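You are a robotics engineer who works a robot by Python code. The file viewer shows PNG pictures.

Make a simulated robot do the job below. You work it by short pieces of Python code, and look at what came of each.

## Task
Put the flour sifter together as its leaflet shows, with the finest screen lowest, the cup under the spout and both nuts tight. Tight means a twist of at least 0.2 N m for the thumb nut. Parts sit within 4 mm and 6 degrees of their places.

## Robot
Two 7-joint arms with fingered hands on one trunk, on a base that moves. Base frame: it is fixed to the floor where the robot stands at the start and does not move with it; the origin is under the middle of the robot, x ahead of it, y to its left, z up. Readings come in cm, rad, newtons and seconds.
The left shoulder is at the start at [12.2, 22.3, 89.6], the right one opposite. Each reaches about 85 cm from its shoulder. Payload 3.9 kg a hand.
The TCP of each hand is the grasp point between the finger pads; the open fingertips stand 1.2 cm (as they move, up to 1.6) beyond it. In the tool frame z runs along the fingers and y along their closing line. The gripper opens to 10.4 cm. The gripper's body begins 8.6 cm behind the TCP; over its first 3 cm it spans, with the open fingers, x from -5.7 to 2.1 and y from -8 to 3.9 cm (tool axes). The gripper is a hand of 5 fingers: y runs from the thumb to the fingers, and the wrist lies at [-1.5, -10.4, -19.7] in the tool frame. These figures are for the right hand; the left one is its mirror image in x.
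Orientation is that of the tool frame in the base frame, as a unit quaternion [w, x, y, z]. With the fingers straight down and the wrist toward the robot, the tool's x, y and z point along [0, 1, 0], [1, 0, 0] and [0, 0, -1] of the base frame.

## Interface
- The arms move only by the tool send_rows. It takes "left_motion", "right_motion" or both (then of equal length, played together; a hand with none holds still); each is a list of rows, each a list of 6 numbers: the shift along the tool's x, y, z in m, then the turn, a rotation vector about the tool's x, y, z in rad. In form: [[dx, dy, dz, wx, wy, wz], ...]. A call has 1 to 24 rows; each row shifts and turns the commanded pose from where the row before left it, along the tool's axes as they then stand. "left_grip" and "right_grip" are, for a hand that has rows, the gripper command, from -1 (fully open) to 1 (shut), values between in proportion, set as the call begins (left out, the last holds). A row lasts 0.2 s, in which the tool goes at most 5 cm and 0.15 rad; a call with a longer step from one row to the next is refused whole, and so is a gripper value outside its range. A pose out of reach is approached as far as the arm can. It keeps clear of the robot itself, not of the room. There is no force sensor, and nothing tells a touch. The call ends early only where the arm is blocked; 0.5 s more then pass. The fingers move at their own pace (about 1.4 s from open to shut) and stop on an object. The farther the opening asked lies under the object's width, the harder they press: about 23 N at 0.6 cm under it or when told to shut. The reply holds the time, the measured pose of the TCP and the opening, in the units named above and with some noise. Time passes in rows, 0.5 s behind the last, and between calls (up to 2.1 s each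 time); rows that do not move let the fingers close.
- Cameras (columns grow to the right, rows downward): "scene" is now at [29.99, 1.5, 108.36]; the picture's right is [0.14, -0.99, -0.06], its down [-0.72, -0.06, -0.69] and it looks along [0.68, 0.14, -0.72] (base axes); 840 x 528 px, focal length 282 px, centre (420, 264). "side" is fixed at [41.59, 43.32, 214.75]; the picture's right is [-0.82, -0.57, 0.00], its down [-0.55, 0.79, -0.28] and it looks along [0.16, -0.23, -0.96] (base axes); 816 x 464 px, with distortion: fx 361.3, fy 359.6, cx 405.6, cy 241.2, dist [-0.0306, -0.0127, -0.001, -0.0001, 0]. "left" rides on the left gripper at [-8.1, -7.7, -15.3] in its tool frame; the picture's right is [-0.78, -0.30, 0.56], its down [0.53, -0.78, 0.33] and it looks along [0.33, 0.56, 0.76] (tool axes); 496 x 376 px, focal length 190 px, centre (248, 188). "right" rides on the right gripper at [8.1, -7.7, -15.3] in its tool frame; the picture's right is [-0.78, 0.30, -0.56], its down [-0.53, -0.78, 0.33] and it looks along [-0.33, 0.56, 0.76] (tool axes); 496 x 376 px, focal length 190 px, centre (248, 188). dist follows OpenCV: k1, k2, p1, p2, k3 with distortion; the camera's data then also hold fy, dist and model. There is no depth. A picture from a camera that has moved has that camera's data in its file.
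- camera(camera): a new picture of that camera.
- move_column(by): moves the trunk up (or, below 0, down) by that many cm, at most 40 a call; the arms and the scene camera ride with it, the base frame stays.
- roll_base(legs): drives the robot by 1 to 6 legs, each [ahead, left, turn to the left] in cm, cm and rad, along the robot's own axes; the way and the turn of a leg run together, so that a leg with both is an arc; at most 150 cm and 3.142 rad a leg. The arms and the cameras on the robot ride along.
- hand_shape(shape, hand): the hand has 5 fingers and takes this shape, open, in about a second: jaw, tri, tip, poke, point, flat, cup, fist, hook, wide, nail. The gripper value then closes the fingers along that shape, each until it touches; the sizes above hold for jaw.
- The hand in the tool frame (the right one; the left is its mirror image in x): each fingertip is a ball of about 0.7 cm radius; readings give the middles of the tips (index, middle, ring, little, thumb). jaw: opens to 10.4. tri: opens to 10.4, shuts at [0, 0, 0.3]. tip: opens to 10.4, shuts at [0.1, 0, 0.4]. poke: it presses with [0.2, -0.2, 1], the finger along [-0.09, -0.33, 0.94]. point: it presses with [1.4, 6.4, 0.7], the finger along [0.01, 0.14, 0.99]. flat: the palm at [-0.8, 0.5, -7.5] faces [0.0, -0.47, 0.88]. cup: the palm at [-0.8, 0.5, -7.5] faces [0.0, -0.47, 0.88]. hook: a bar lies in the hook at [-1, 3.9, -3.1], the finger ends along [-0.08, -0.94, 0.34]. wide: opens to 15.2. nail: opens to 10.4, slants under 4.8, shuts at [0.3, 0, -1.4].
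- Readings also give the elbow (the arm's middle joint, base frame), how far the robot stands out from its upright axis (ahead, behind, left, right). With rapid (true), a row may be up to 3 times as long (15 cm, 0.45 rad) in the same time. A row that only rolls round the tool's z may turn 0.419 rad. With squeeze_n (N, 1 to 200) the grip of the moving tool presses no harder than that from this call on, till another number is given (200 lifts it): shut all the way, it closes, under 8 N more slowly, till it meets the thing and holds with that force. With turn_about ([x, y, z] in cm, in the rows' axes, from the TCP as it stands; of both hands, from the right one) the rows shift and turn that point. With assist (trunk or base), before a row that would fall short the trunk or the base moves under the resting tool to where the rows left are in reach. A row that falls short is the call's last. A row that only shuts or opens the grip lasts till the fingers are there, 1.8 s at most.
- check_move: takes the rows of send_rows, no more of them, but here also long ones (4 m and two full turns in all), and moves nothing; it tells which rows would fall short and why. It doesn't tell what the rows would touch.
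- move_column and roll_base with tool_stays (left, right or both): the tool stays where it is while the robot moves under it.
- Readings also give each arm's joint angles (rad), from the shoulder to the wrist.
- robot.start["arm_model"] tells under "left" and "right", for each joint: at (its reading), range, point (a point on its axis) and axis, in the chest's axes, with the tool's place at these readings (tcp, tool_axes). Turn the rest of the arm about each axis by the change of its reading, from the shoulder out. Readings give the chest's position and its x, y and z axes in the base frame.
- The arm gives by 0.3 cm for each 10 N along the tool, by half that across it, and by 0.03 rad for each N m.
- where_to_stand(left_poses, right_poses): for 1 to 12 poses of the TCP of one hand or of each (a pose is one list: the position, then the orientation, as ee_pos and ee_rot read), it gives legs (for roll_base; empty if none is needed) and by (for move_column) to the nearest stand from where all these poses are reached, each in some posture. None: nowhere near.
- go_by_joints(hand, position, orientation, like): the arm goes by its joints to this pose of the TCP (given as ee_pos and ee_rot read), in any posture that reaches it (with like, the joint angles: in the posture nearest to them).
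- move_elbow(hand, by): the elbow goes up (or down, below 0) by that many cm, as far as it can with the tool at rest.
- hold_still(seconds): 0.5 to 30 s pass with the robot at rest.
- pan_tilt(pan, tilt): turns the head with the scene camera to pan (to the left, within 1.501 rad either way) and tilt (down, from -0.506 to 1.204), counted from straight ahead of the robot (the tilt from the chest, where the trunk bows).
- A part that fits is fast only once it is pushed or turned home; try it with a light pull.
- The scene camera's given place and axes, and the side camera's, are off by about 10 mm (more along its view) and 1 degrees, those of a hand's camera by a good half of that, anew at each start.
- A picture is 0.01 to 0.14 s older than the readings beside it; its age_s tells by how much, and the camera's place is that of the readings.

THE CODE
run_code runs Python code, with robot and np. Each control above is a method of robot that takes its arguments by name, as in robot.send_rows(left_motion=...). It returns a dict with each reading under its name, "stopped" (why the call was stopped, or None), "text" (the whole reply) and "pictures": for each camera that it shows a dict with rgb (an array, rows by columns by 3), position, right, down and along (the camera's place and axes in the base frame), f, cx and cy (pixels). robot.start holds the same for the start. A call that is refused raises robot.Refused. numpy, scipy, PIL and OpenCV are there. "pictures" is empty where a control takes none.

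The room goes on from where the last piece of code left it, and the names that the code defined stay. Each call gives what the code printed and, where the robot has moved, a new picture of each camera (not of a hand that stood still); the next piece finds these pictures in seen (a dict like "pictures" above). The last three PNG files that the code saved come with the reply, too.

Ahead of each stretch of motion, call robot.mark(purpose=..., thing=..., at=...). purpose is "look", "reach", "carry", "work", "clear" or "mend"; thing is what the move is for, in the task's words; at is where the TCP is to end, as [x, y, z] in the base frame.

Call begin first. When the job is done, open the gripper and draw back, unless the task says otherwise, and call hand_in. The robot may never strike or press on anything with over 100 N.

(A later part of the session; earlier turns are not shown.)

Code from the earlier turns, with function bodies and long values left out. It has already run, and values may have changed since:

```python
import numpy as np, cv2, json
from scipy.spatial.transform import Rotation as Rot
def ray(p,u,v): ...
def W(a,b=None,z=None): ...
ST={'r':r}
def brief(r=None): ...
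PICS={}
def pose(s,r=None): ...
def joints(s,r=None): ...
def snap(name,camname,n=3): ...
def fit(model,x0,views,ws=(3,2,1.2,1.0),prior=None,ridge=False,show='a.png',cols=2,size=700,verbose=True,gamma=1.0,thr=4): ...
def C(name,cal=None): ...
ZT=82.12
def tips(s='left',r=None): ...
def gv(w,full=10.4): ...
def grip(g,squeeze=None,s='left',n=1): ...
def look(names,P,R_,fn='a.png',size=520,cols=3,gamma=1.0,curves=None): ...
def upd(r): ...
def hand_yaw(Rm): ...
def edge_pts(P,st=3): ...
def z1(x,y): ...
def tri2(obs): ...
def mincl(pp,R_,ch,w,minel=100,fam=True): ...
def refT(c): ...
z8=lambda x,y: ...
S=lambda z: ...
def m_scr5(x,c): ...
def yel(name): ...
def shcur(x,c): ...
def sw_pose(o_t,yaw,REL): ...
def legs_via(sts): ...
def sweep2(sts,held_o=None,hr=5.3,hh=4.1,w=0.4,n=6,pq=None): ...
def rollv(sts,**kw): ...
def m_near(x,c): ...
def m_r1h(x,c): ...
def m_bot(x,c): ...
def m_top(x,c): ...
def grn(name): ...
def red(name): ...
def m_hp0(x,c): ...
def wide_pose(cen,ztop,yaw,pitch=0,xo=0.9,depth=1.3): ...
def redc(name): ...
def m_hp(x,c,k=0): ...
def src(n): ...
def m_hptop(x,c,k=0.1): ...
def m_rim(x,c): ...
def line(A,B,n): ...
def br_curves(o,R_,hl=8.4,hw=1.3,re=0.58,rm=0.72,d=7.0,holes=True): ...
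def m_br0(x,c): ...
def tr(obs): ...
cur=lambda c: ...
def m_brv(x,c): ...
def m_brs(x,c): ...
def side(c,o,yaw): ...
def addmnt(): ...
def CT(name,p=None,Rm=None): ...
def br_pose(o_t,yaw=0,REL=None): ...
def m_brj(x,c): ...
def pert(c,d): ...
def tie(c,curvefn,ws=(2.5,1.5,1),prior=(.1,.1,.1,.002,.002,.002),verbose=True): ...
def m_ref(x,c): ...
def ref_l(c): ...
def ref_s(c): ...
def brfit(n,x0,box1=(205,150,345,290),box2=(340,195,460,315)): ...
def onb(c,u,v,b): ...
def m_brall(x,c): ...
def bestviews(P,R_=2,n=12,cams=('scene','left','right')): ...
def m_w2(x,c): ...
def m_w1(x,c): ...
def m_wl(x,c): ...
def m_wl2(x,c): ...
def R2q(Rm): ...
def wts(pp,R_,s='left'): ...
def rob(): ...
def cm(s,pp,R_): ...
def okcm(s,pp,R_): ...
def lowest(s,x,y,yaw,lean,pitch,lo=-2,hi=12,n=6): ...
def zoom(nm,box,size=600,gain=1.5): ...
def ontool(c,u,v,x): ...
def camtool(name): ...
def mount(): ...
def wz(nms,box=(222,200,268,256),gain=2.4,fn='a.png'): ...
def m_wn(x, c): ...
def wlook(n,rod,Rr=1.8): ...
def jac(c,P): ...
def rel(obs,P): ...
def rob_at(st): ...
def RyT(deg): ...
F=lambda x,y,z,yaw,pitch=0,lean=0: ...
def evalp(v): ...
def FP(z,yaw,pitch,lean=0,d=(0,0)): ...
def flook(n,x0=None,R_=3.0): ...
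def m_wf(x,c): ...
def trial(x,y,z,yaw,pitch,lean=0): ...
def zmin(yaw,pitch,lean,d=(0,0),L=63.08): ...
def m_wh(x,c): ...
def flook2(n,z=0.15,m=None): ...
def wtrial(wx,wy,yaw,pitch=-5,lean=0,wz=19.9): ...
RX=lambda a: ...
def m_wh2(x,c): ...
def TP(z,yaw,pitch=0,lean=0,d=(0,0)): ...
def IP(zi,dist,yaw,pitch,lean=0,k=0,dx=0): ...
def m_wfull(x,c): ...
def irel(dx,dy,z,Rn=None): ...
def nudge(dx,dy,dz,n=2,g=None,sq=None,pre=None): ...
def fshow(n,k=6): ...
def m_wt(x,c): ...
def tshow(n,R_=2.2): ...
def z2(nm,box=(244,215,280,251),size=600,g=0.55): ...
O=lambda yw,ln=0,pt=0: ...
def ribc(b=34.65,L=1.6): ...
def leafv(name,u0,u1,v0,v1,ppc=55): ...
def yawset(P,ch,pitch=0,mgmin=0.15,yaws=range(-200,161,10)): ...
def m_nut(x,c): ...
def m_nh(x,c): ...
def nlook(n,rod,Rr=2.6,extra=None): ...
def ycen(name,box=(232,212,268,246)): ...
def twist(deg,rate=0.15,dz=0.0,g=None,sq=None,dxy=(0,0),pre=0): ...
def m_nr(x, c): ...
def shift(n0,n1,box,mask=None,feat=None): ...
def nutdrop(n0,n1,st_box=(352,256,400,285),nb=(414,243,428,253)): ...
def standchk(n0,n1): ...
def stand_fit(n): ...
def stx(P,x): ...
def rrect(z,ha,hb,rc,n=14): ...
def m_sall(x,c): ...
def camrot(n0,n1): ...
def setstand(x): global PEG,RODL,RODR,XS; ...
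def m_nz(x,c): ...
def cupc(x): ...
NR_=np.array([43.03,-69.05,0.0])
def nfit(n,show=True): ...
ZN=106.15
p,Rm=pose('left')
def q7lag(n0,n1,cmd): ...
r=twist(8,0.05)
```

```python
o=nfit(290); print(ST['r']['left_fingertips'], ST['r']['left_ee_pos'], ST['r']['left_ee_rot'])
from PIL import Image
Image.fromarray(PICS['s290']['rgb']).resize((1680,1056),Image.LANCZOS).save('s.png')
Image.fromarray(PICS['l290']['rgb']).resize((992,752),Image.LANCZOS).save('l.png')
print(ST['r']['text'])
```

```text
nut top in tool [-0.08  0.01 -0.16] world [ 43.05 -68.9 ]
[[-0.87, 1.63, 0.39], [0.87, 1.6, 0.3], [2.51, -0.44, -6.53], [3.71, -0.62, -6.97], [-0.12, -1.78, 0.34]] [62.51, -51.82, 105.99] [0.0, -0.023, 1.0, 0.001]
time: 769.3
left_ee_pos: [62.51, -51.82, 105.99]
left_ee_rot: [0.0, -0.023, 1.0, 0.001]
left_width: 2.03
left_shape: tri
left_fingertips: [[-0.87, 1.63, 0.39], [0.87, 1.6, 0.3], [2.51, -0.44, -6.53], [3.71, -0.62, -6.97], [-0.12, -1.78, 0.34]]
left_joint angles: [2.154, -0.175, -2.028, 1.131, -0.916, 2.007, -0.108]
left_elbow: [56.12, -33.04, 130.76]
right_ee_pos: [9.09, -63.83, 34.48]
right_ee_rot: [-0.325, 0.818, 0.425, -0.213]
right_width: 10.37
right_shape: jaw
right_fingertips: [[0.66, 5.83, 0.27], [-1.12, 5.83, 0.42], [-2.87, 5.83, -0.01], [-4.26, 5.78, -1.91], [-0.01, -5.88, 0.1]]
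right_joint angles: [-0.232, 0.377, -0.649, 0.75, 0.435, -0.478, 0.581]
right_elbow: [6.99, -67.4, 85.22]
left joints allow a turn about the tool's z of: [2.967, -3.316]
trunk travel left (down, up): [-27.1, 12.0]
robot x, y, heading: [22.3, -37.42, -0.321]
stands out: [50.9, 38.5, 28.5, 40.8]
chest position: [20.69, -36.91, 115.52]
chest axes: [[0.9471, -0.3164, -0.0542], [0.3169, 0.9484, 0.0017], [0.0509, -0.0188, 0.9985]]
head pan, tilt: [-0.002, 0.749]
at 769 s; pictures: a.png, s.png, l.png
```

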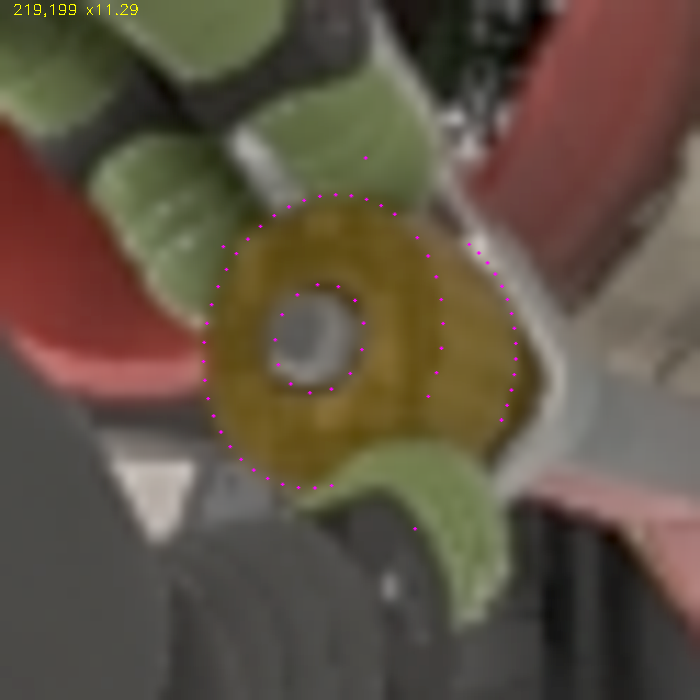

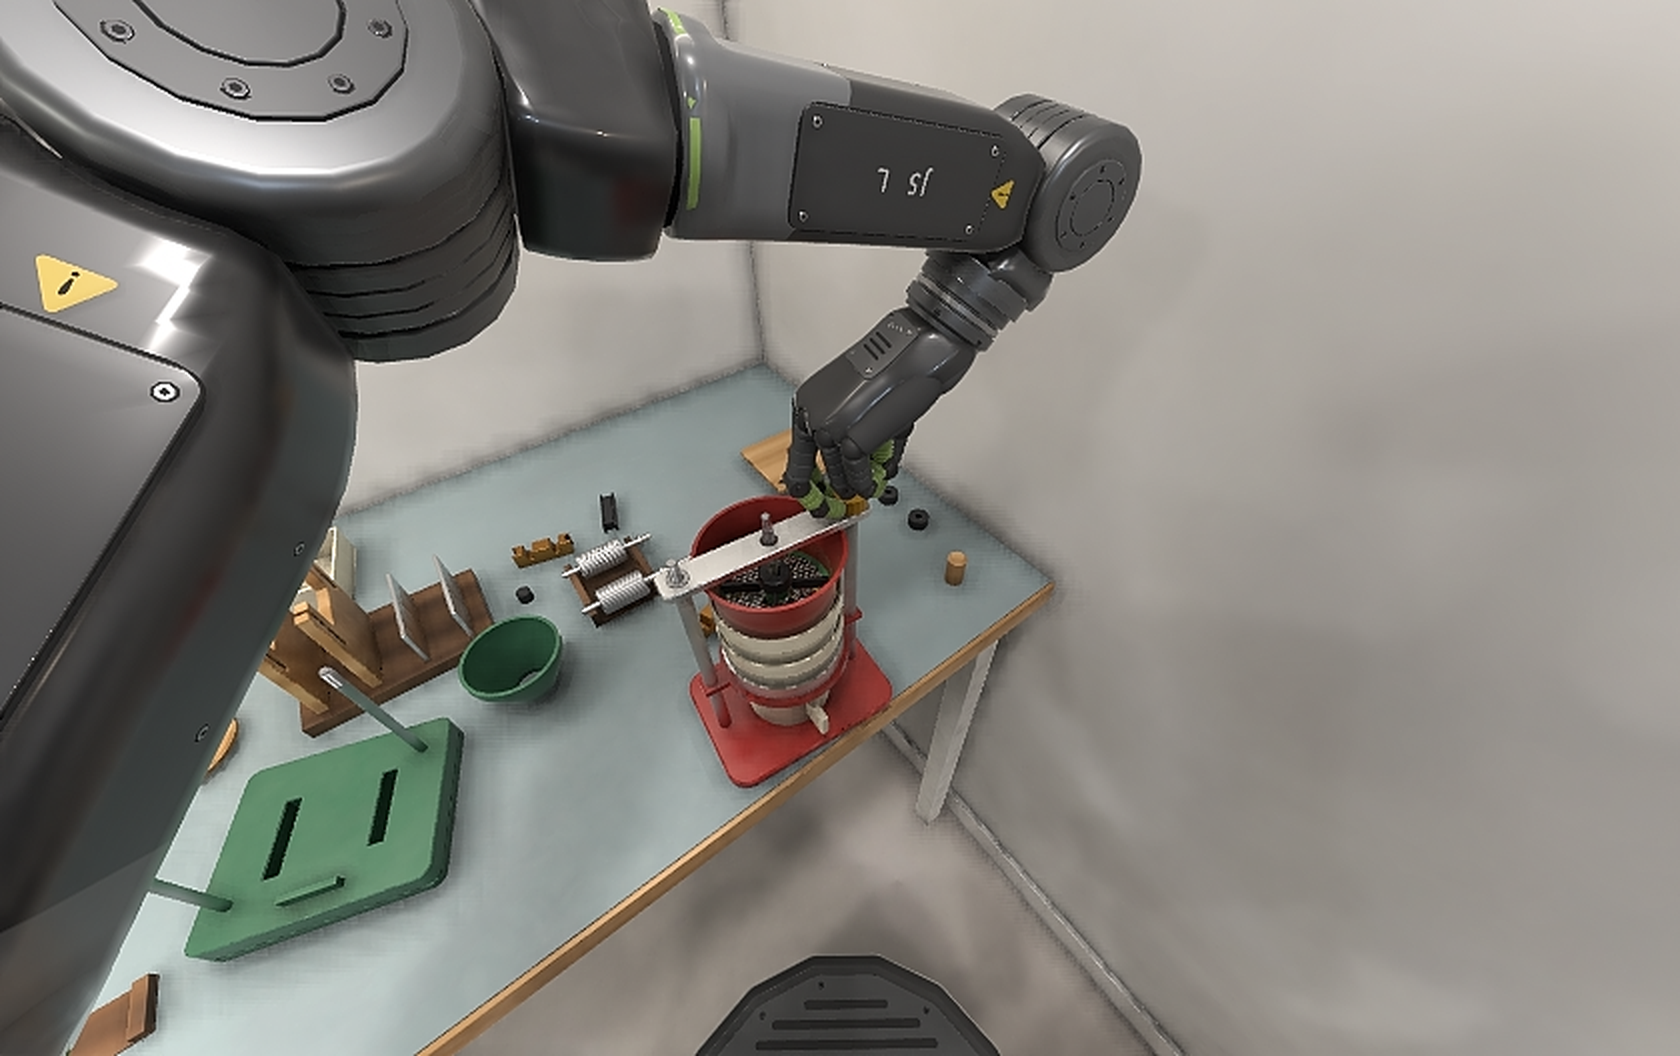

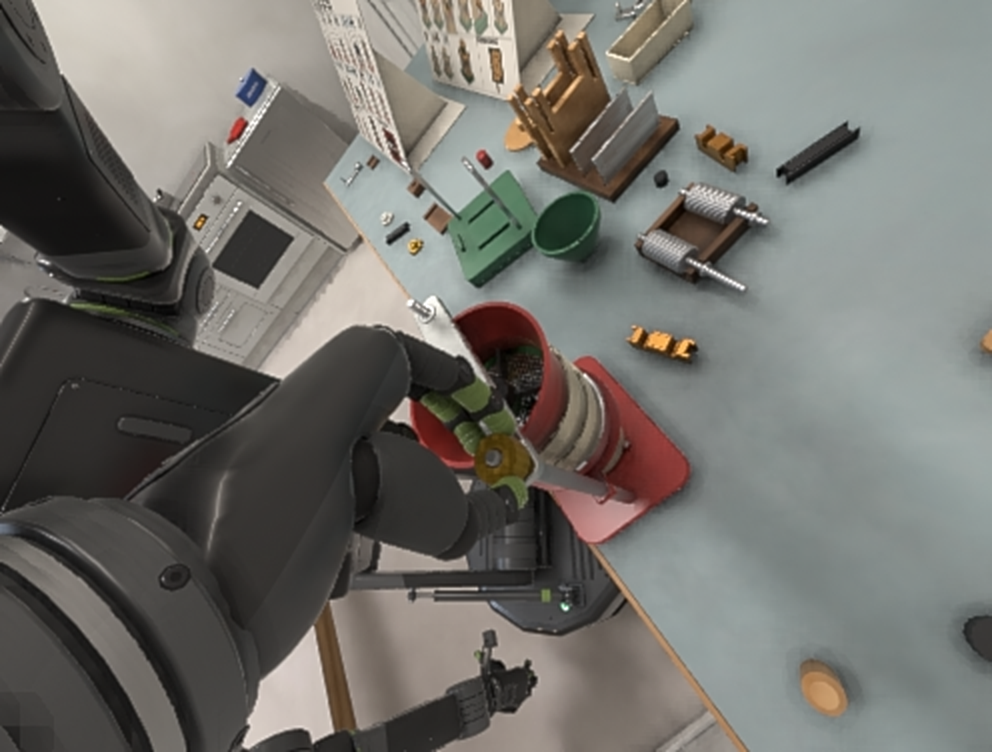

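```python
robot.mark(purpose='work',thing='thumb nut',at=W(42.97,-68.9,106).tolist())
r=twist(8,0.07)
o=nfit(291); standchk('s287','s291'); print(ST['r']['left_fingertips'], ST['r']['left_ee_rot'])
```

```text
yaw 74.2 -> 66.2 tcp [ 42.98 -68.87 106.04] tilt [-0.1  0.1] w 2.07 [[-0.87, 1.63, 0.39], [0.82, 1.57, 0.31], [-0.22, -1.84, 0.23]] q [ 2.15 -0.16 -1.99  1.19 -1.01  2.   -0.2 ] t 770.2
nut top in tool [-0.08 -0.   -0.11] world [ 43.05 -68.9 ]
bg [-0.38 -0.14] [-0.07 -0.18] base [-0.22 -0.25] [-0.27 -0.27]
[[-0.87, 1.63, 0.39], [0.82, 1.57, 0.31], [2.51, -0.44, -6.53], [3.71, -0.62, -6.97], [-0.22, -1.84, 0.23]] [-0.001, 0.047, 0.999, 0.001]
at 770 s; pictures: scene, left, side, a.png
```

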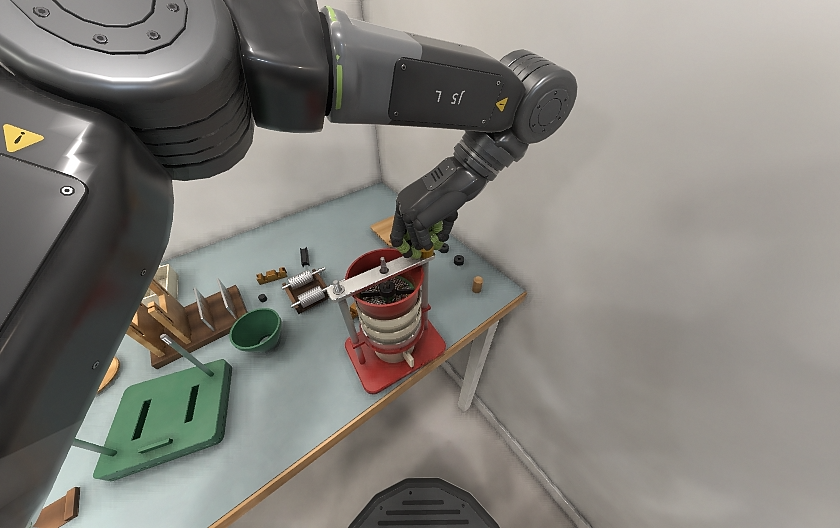

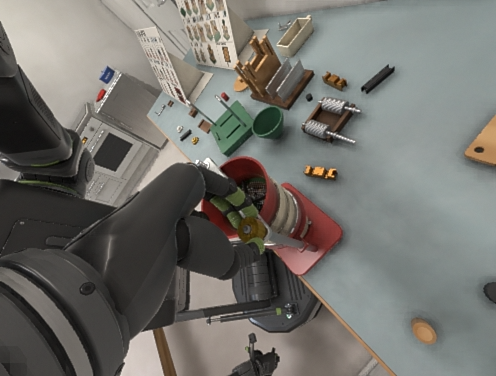

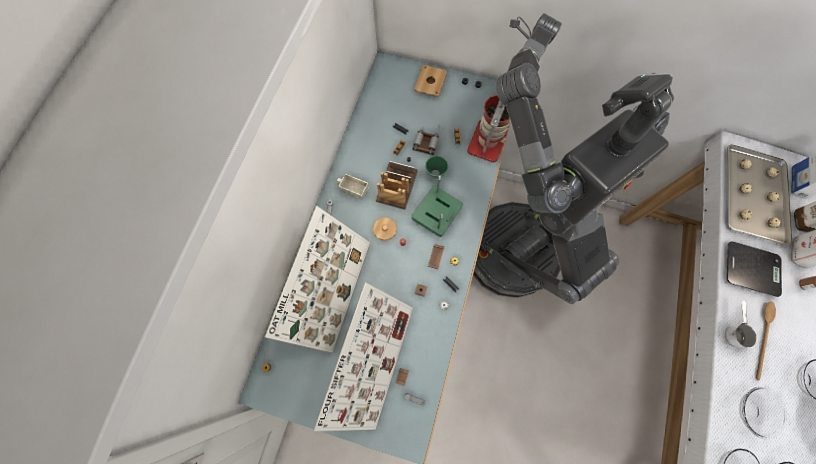

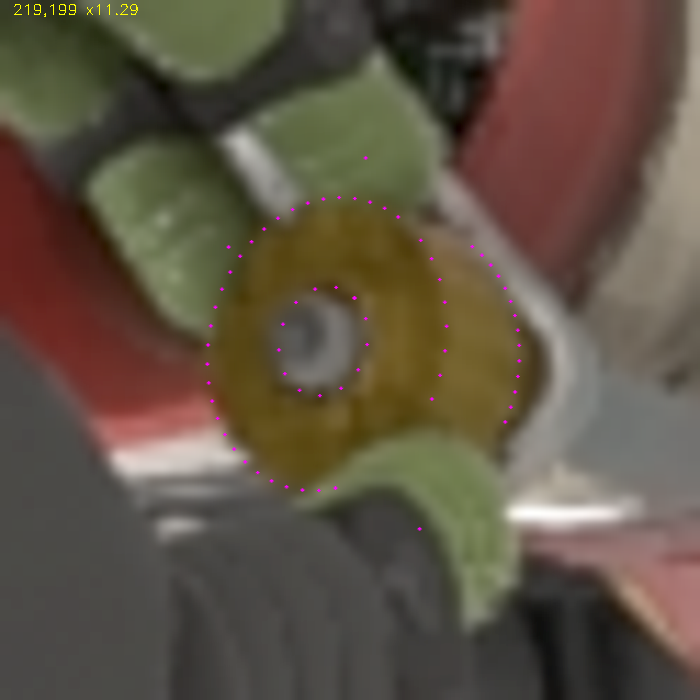

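```python
r=twist(8,0.07)
o=nfit(292); standchk('s287','s292'); print(ST['r']['left_fingertips'], ST['r']['left_ee_rot'])
```

```text
yaw 66.2 -> 58.5 tcp [ 43.07 -68.94 106.03] tilt [-0.2 -0.1] w 2.03 [[-0.87, 1.63, 0.39], [1.04, 1.5, 0.4], [-0.28, -1.82, 0.26]] q [ 2.13 -0.12 -1.92  1.26 -1.12  2.   -0.27] t 771.0
nut top in tool [-0.05 -0.04 -0.12] world [ 43.09 -69.  ]
bg [0.34 0.1 ] [-0.01  0.4 ] base [0.08 0.13] [-0.12  0.14]
[[-0.87, 1.63, 0.39], [1.04, 1.5, 0.4], [2.51, -0.44, -6.53], [3.71, -0.62, -6.97], [-0.28, -1.82, 0.26]] [-0.001, 0.114, 0.993, -0.001]
at 771 s; pictures: scene, left, side, a.png
```

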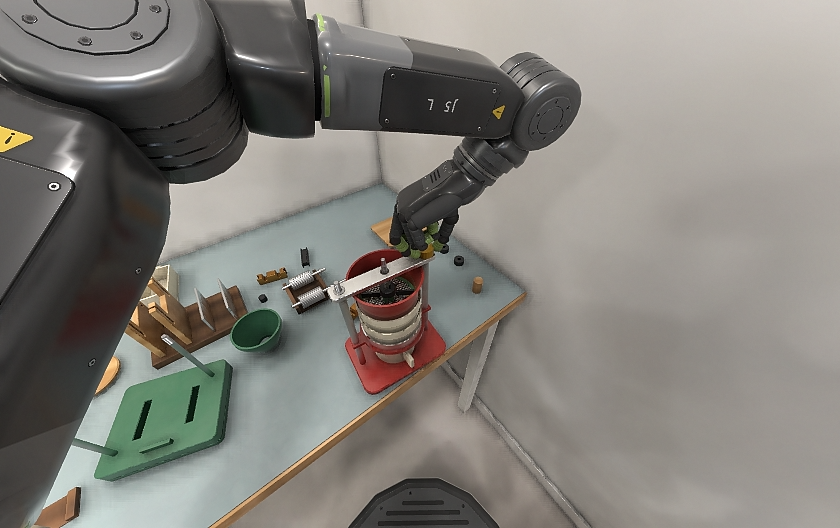

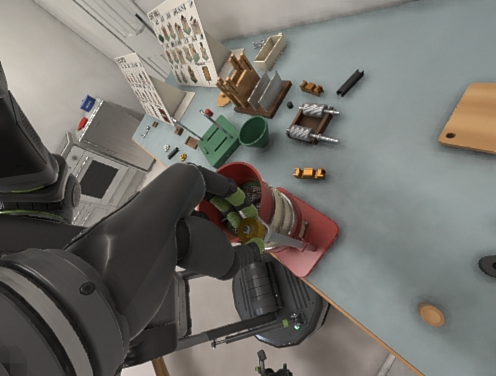

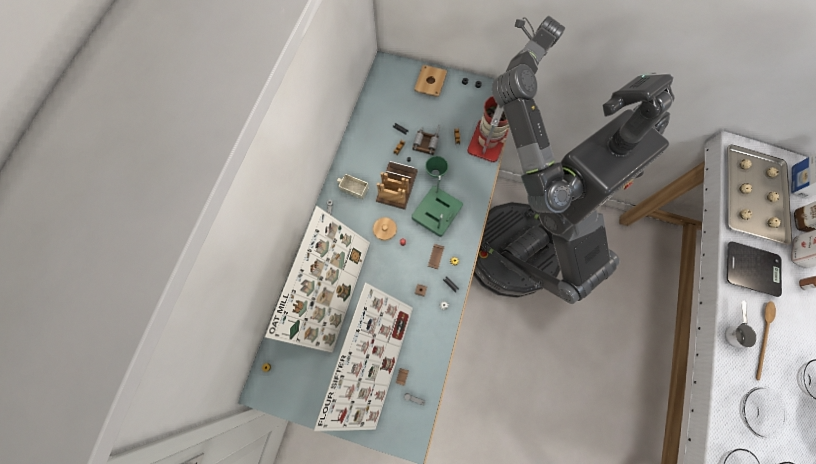

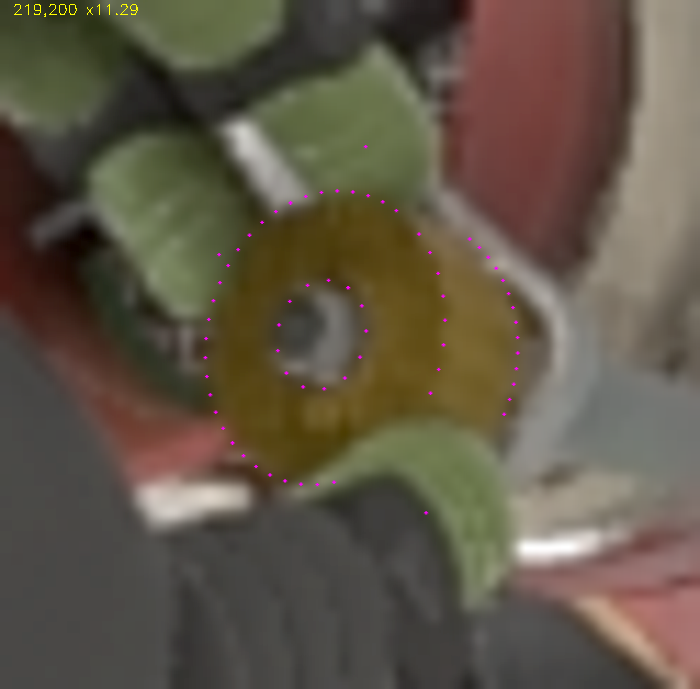

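```python
r=twist(7,0.07)
o=nfit(293); standchk('s287','s293'); print(ST['r']['left_fingertips'], ST['r']['left_ee_rot'])
for n in (290,291,292,293):
    c=C('l%d'%n); print(n,np.round(c['right'],4),np.round(c['along'],4),np.round(c['position'],3))
```

```text
yaw 58.5 -> 51.6 tcp [ 42.99 -68.8  106.  ] tilt [ 0.1 -0.1] w 1.88 [[-0.75, 1.59, 0.39], [0.85, 1.5, 0.31], [-0.17, -1.73, 0.34]] q [ 2.12 -0.1  -1.87  1.32 -1.2   2.01 -0.33] t 772.1
nut top in tool [-0.15 -0.06 -0.15] world [ 43.06 -68.94]
bg [-0.97 -0.85] [ 0.33 -0.62] base [-0.08 -1.01] [ 0.08 -1.09]
[[-0.75, 1.59, 0.39], [0.85, 1.5, 0.31], [2.51, -0.44, -6.53], [3.71, -0.62, -6.97], [-0.17, -1.73, 0.34]] [0.001, 0.174, 0.985, 0.0]
290 [ 0.662 -0.494 -0.564] [-0.171  0.633 -0.755] [ 49.655 -78.813 122.281]
291 [ 0.586 -0.582 -0.564] [-0.079  0.652 -0.754] [ 48.181 -79.616 122.211]
292 [ 0.5   -0.658 -0.564] [ 0.005  0.653 -0.757] [ 46.806 -80.18  122.41 ]
293 [ 0.422 -0.711 -0.563] [ 0.085  0.649 -0.756] [ 45.195 -80.424 122.332]
at 772 s; pictures: scene, left, side, a.png
```

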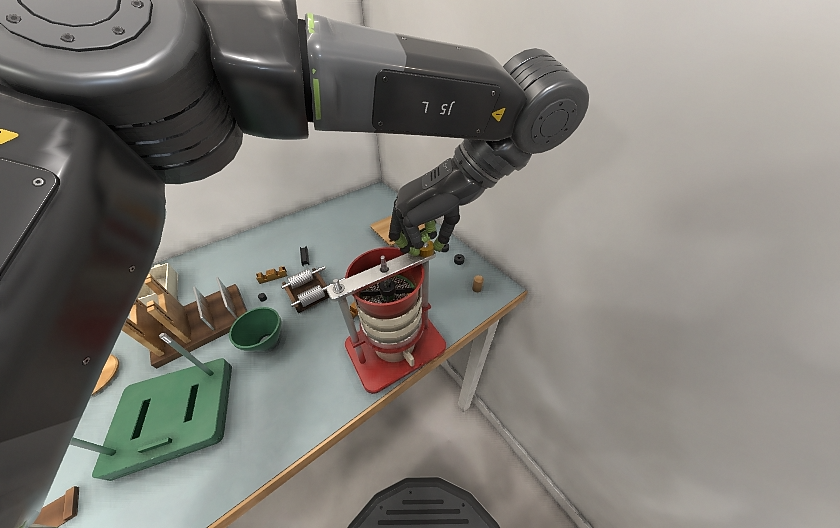

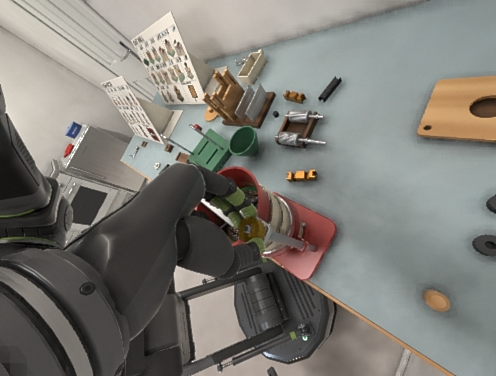

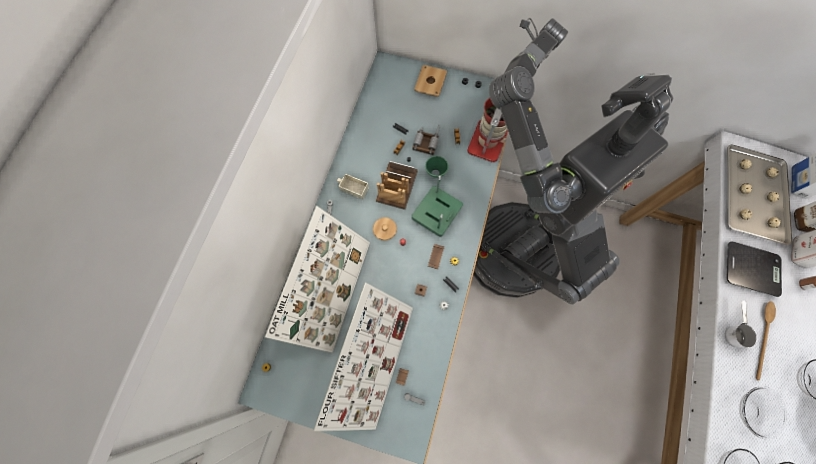

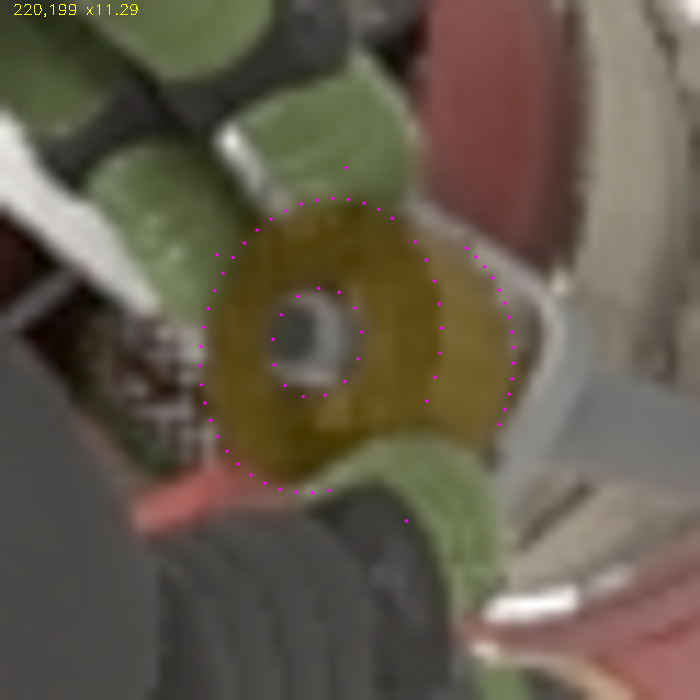

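```python
snap('l294','left',24)
r=grip(gv(3.6),n=2)
o=nfit(295); snap('l296','left',24); standchk('s287','s295'); print(ST['r']['left_fingertips'], ST['r']['left_ee_rot'],hand_yaw(pose('left')[1]),joints('left'))
camrot('l294','l296'); camrot('l293','l295'); camrot('l293','l294')
```

```text
width 3.53 [[-0.85, 2.53, 0.36], [0.91, 2.53, 0.29], [2.51, -0.79, -5.78], [3.54, -0.8, -6.17], [-0.08, -2.63, 0.3]]
nut top in tool [-0.09 -0.05 -0.18] world [ 43.1  -69.09]
bg [-1.13 -0.65] [ 0.38 -0.5 ] base [-0.17 -0.87] [ 0.03 -1.  ]
[[-0.85, 2.53, 0.36], [0.91, 2.53, 0.29], [2.51, -0.79, -5.78], [3.54, -0.8, -6.17], [-0.08, -2.63, 0.3]] [0.001, 0.177, 0.984, 0.001] 51.213751087286184 [ 2.122 -0.101 -1.871  1.321 -1.203  2.005 -0.339]
l294 l296 n [167 117] rot mrad (a,b,z) [-0.1  0.4 -6.7] +- [0.1 0.2 0.1] shift [-0.02 -0.06 -0.02] res 0.08 | readings [-0.7 -0.4 -7.2] [ 0.09 -0.15 -0.05]
l293 l295 n [158 110] rot mrad (a,b,z) [-0.1  0.3 -6.8] +- [0.1 0.2 0.1] shift [-0.02 -0.06 -0.03] res 0.09 | readings [-0.7 -0.4 -7.2] [ 0.09 -0.15 -0.05]
l293 l294 n [206 134] rot mrad (a,b,z) [-0.  0. -0.] +- [0.  0.1 0. ] shift [-0.  0.  0.] res 0.0 | readings [0. 0. 0.] [0. 0. 0.]
at 774 s; pictures: scene, left, side, a.png
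```

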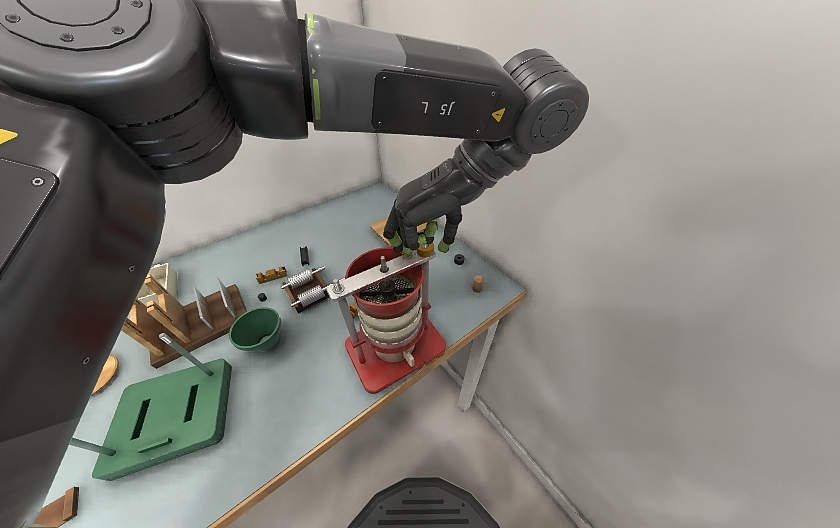

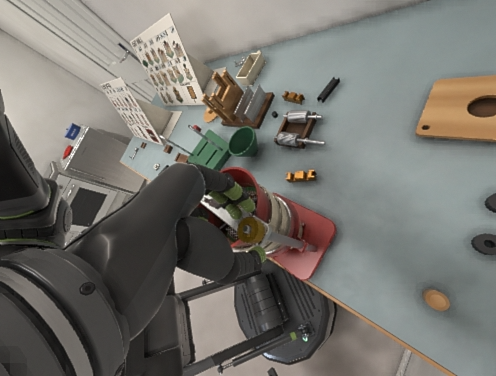

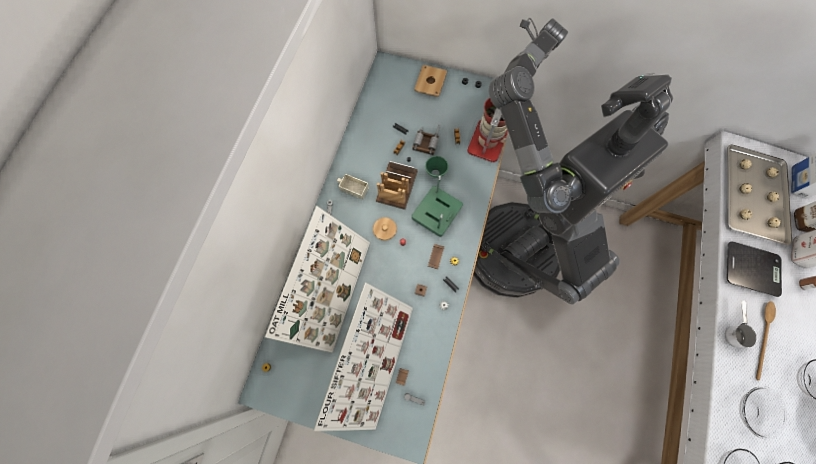

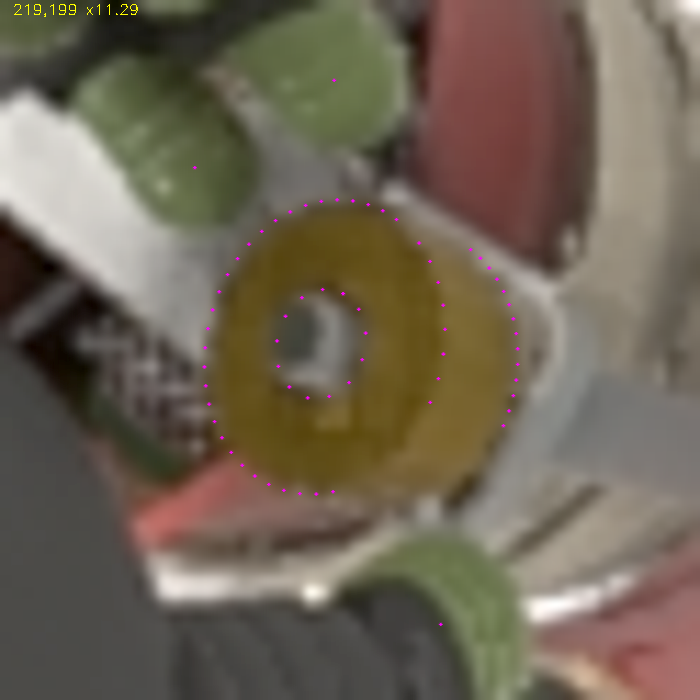

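```python
def xdir():
    p,Rm=pose('left'); return Rm[:2,0]/np.linalg.norm(Rm[:2,0])
r=grip(1,17,n=1)
r=twist(14,0.08,dxy=tuple(0.04*xdir()))
o=nfit(297); standchk('s295','s297'); print(ST['r']['left_fingertips'], ST['r']['left_ee_rot'], 'cmd',51.2-14)
```

```text
width 1.7 [[-0.86, 1.63, 0.44], [0.94, 1.61, 0.42], [2.51, -0.73, -5.63], [3.74, -0.78, -6.14], [0.0, -2.04, 0.32]]
yaw 51.3 -> 37.4 tcp [ 43.04 -68.85 106.02] tilt [ 0.3 -0. ] w 1.46 [[-0.88, 1.43, 0.49], [0.96, 1.34, 0.4], [-0.32, -1.84, 0.32]] q [ 2.1  -0.05 -1.8   1.45 -1.35  1.98 -0.48] t 776.4
nut top in tool [-0.12 -0.04 -0.13] world [ 43.07 -68.97]
bg [1.03 0.33] [0.08 1.46] base [0.25 0.51] [0.04 0.64]
[[-0.88, 1.43, 0.49], [0.96, 1.34, 0.4], [2.6, -0.54, -6.46], [3.74, -0.56, -7.08], [-0.32, -1.84, 0.32]] [0.002, 0.294, 0.956, 0.001] cmd 37.2
at 776 s; pictures: scene, left, side, a.png
```

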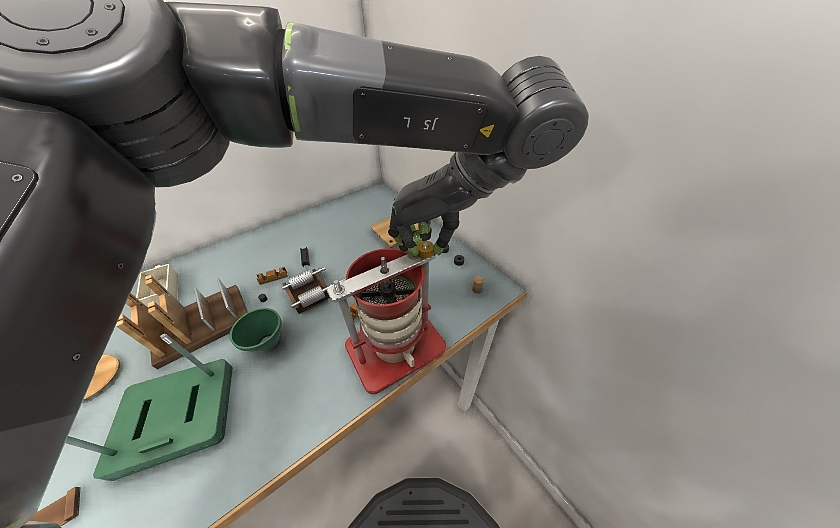

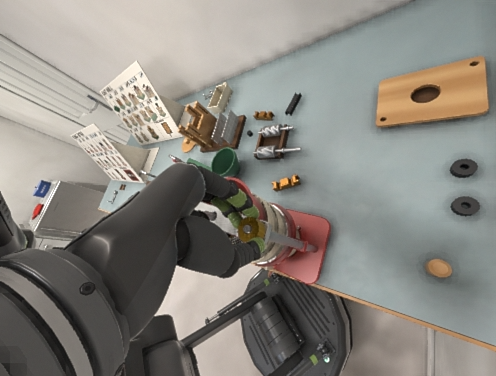

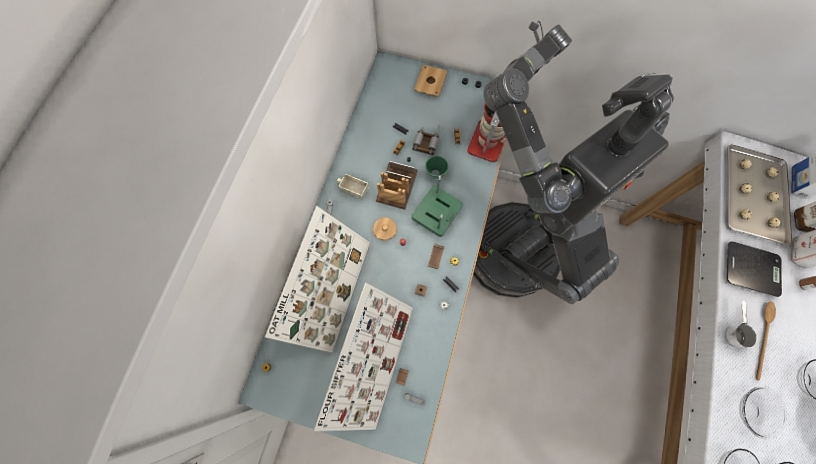

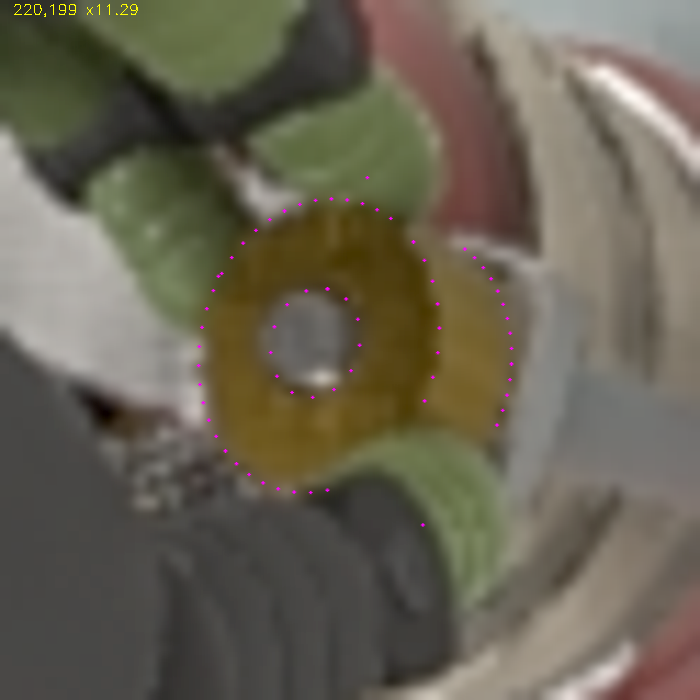

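```python
r=twist(9,0.08,dxy=tuple(0.03*xdir()))
o=nfit(298); standchk('s295','s298'); print(ST['r']['left_fingertips'], ST['r']['left_ee_rot'], 'cmd',51.2-23)
```

```text
yaw 37.4 -> 28.5 tcp [ 43.07 -68.79 106.  ] tilt [ 0.3 -0.1] w 1.49 [[-0.88, 1.43, 0.49], [0.87, 1.36, 0.3], [-0.36, -1.9, 0.28]] q [ 2.12 -0.02 -1.81  1.53 -1.4   1.92 -0.59] t 777.5
nut top in tool [-0.19 -0.11 -0.15] world [ 43.07 -69.02]
bg [1.96 0.49] [-0.04  1.93] base [0.63 0.89] [0.19 1.19]
[[-0.88, 1.43, 0.49], [0.87, 1.36, 0.3], [2.6, -0.54, -6.46], [3.72, -0.48, -7.03], [-0.36, -1.9, 0.28]] [0.003, 0.367, 0.93, 0.001] cmd 28.200000000000003
at 777 s; pictures: scene, left, side, a.png
```

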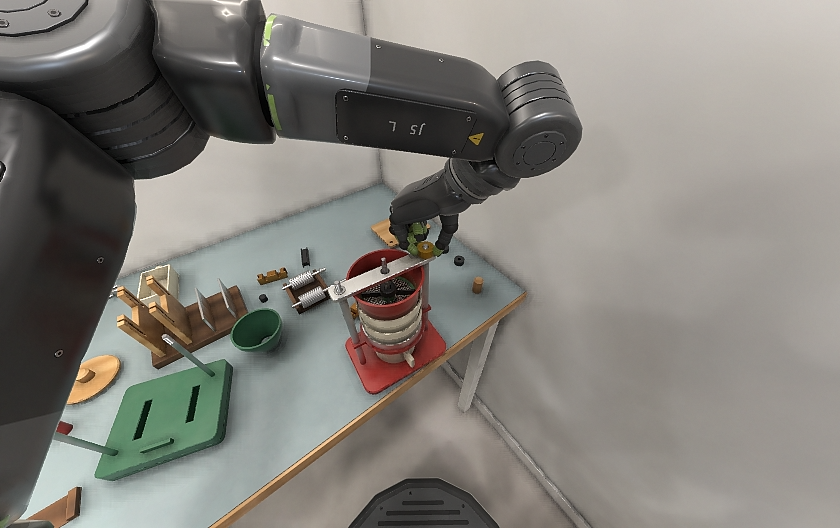

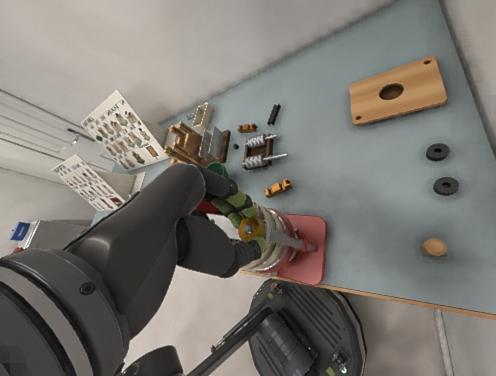

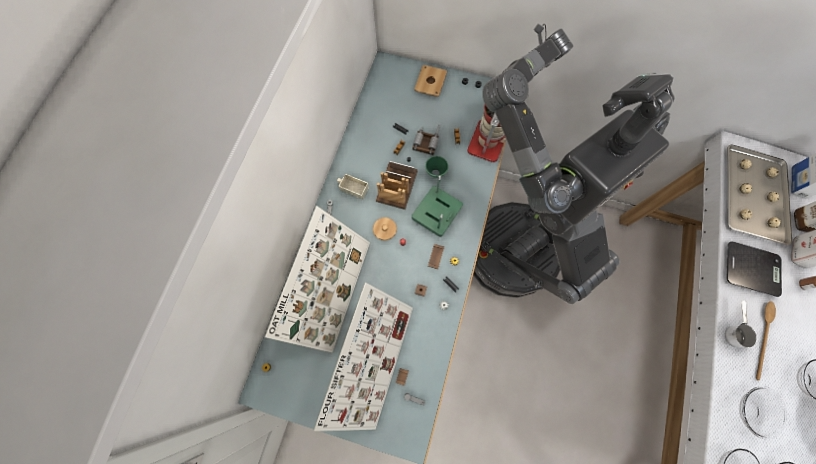

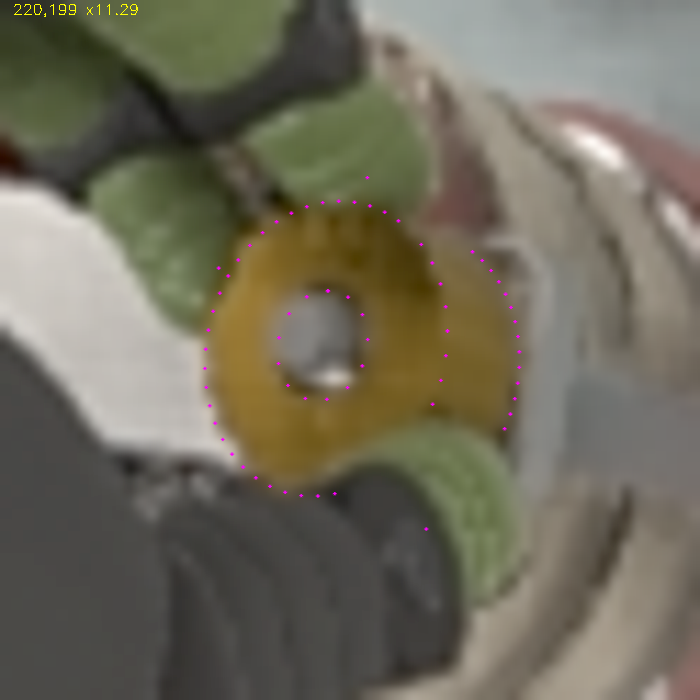

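```python
r=twist(9,0.08)
o=nfit(299); standchk('s295','s299'); print(ST['r']['left_fingertips'], ST['r']['left_ee_rot'], 'cmd',51.2-32)
```

```text
yaw 28.5 -> 19.7 tcp [ 43.06 -68.79 106.01] tilt [ 0.2 -0.2] w 1.5 [[-1.01, 1.65, 0.46], [1.03, 1.39, 0.48], [-0.36, -1.9, 0.28]] q [ 2.17  0.   -1.85  1.6  -1.42  1.82 -0.7 ] t 778.4
nut top in tool [-0.21 -0.02 -0.14] world [ 43.11 -68.99]
bg [2.09 0.61] [0.11 1.93] base [0.8  1.01] [0.43 1.35]
[[-1.01, 1.65, 0.46], [1.03, 1.39, 0.48], [2.6, -0.54, -6.46], [3.72, -0.48, -7.03], [-0.36, -1.9, 0.28]] [0.002, 0.438, 0.899, 0.0] cmd 19.200000000000003
at 778 s; pictures: scene, left, side, a.png
```

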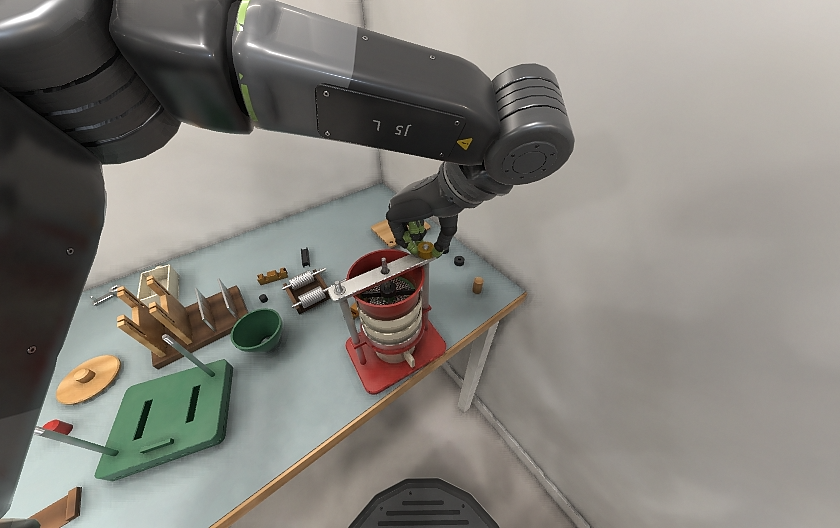

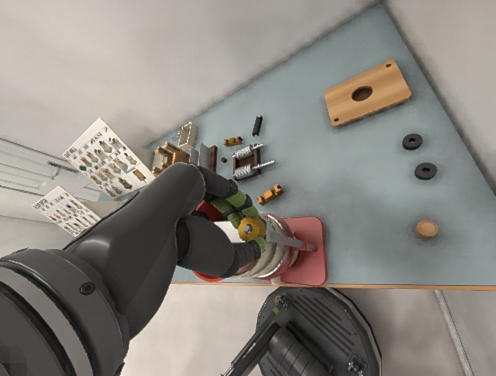

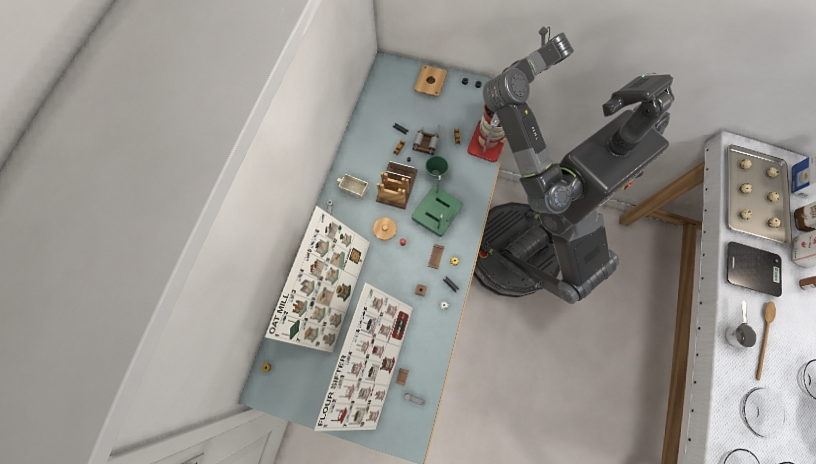

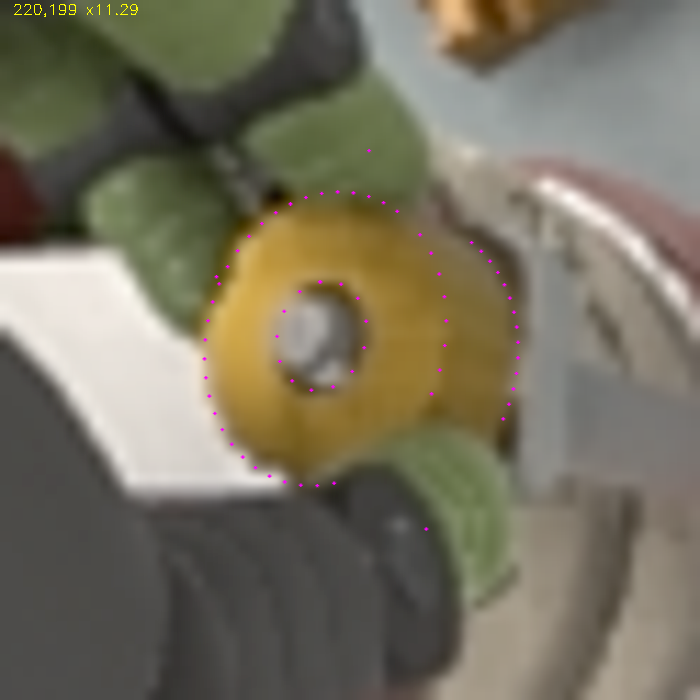

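```python
snap('l300','left',16)
r=grip(gv(3.9),n=2)
o=nfit(301); snap('l302','left',16); standchk('s295','s301'); print(ST['r']['left_fingertips'], ST['r']['left_ee_rot'],hand_yaw(pose('left')[1]),joints('left'))
def camrot2(n0,n1):
    c0=C(n0); g0=cv2.cvtColor(PICS[n0]['rgb'],cv2.COLOR_RGB2GRAY); g1=cv2.cvtColor(PICS[n1]['rgb'],cv2.COLOR_RGB2GRAY)
    m=np.full(g0.shape,255,np.uint8); cv2.fillPoly(m,[np.array([[0,235],[100,235],[185,150],[215,155],[275,200],[275,270],[200,290],[140,376],[0,376]])],0)
    P0=cv2.goodFeaturesToTrack(g0,500,0.005,5,mask=m); P1,st,_=cv2.calcOpticalFlowPyrLK(g0,g1,P0,None,winSize=(13,13),maxLevel=2); Pb,_,_=cv2.calcOpticalFlowPyrLK(g1,g0,P1,None,winSize=(13,13),maxLevel=2)
    ok=(st[:,0]==1)&(np.linalg.norm(Pb-P0,axis=2)[:,0]<0.1); P0=P0[ok,0]+0.5; P1=P1[ok,0]+0.5
    X=[];U=[];kind=[]
    for u,v in zip(P0,P1):
        d=ray(c0,*u)[1]; t=(ZT+1-c0['position'][2])/d[2] if d[2]<0 else 1e9; x=c0['position']+t*d
        if 39<x[0]<102 and -95<x[1]<61:
            if np.hypot(x[0]-44,x[1]+60)<13: continue
            X.append(x);U.append(v);kind.append(0)
        elif x[1]>75: X.append(c0['position']+min(t*3,330)*d);U.append(v);kind.append(1)
    return np.array(X),np.array(U)
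camrot('l300','l302'); camrot('l299','l301')
```

```text
width 3.85 [[-0.9, 2.65, 0.4], [0.93, 2.55, 0.42], [2.47, -0.73, -5.65], [3.66, -0.79, -6.17], [-0.17, -2.84, 0.24]]
nut top in tool [-0.15 -0.04 -0.17] world [ 42.96 -69.12]
bg [1.79 0.79] [-0.12  1.82] base [0.48 1.12] [0.19 1.27]
[[-0.9, 2.65, 0.4], [0.93, 2.55, 0.42], [2.47, -0.73, -5.65], [3.66, -0.79, -6.17], [-0.17, -2.84, 0.24]] [0.002, 0.441, 0.898, -0.002] 19.297267285258496 [ 2.175  0.003 -1.847  1.604 -1.428  1.815 -0.707]
l300 l302 n [136  71] rot mrad (a,b,z) [-0.5  0.1 -8. ] +- [0.1 0.4 0.1] shift [-0.08 -0.1   0.02] res 0.06 | readings [-2.  -0.5 -5.4] [-0.02 -0.04  0.11]
l299 l301 n [135  68] rot mrad (a,b,z) [-0.5  0.1 -8. ] +- [0.1 0.5 0.1] shift [-0.08 -0.11  0.01] res 0.06 | readings [-2.  -0.5 -5.4] [-0.02 -0.04  0.11]
at 780 s; pictures: scene, left, side, a.png
```

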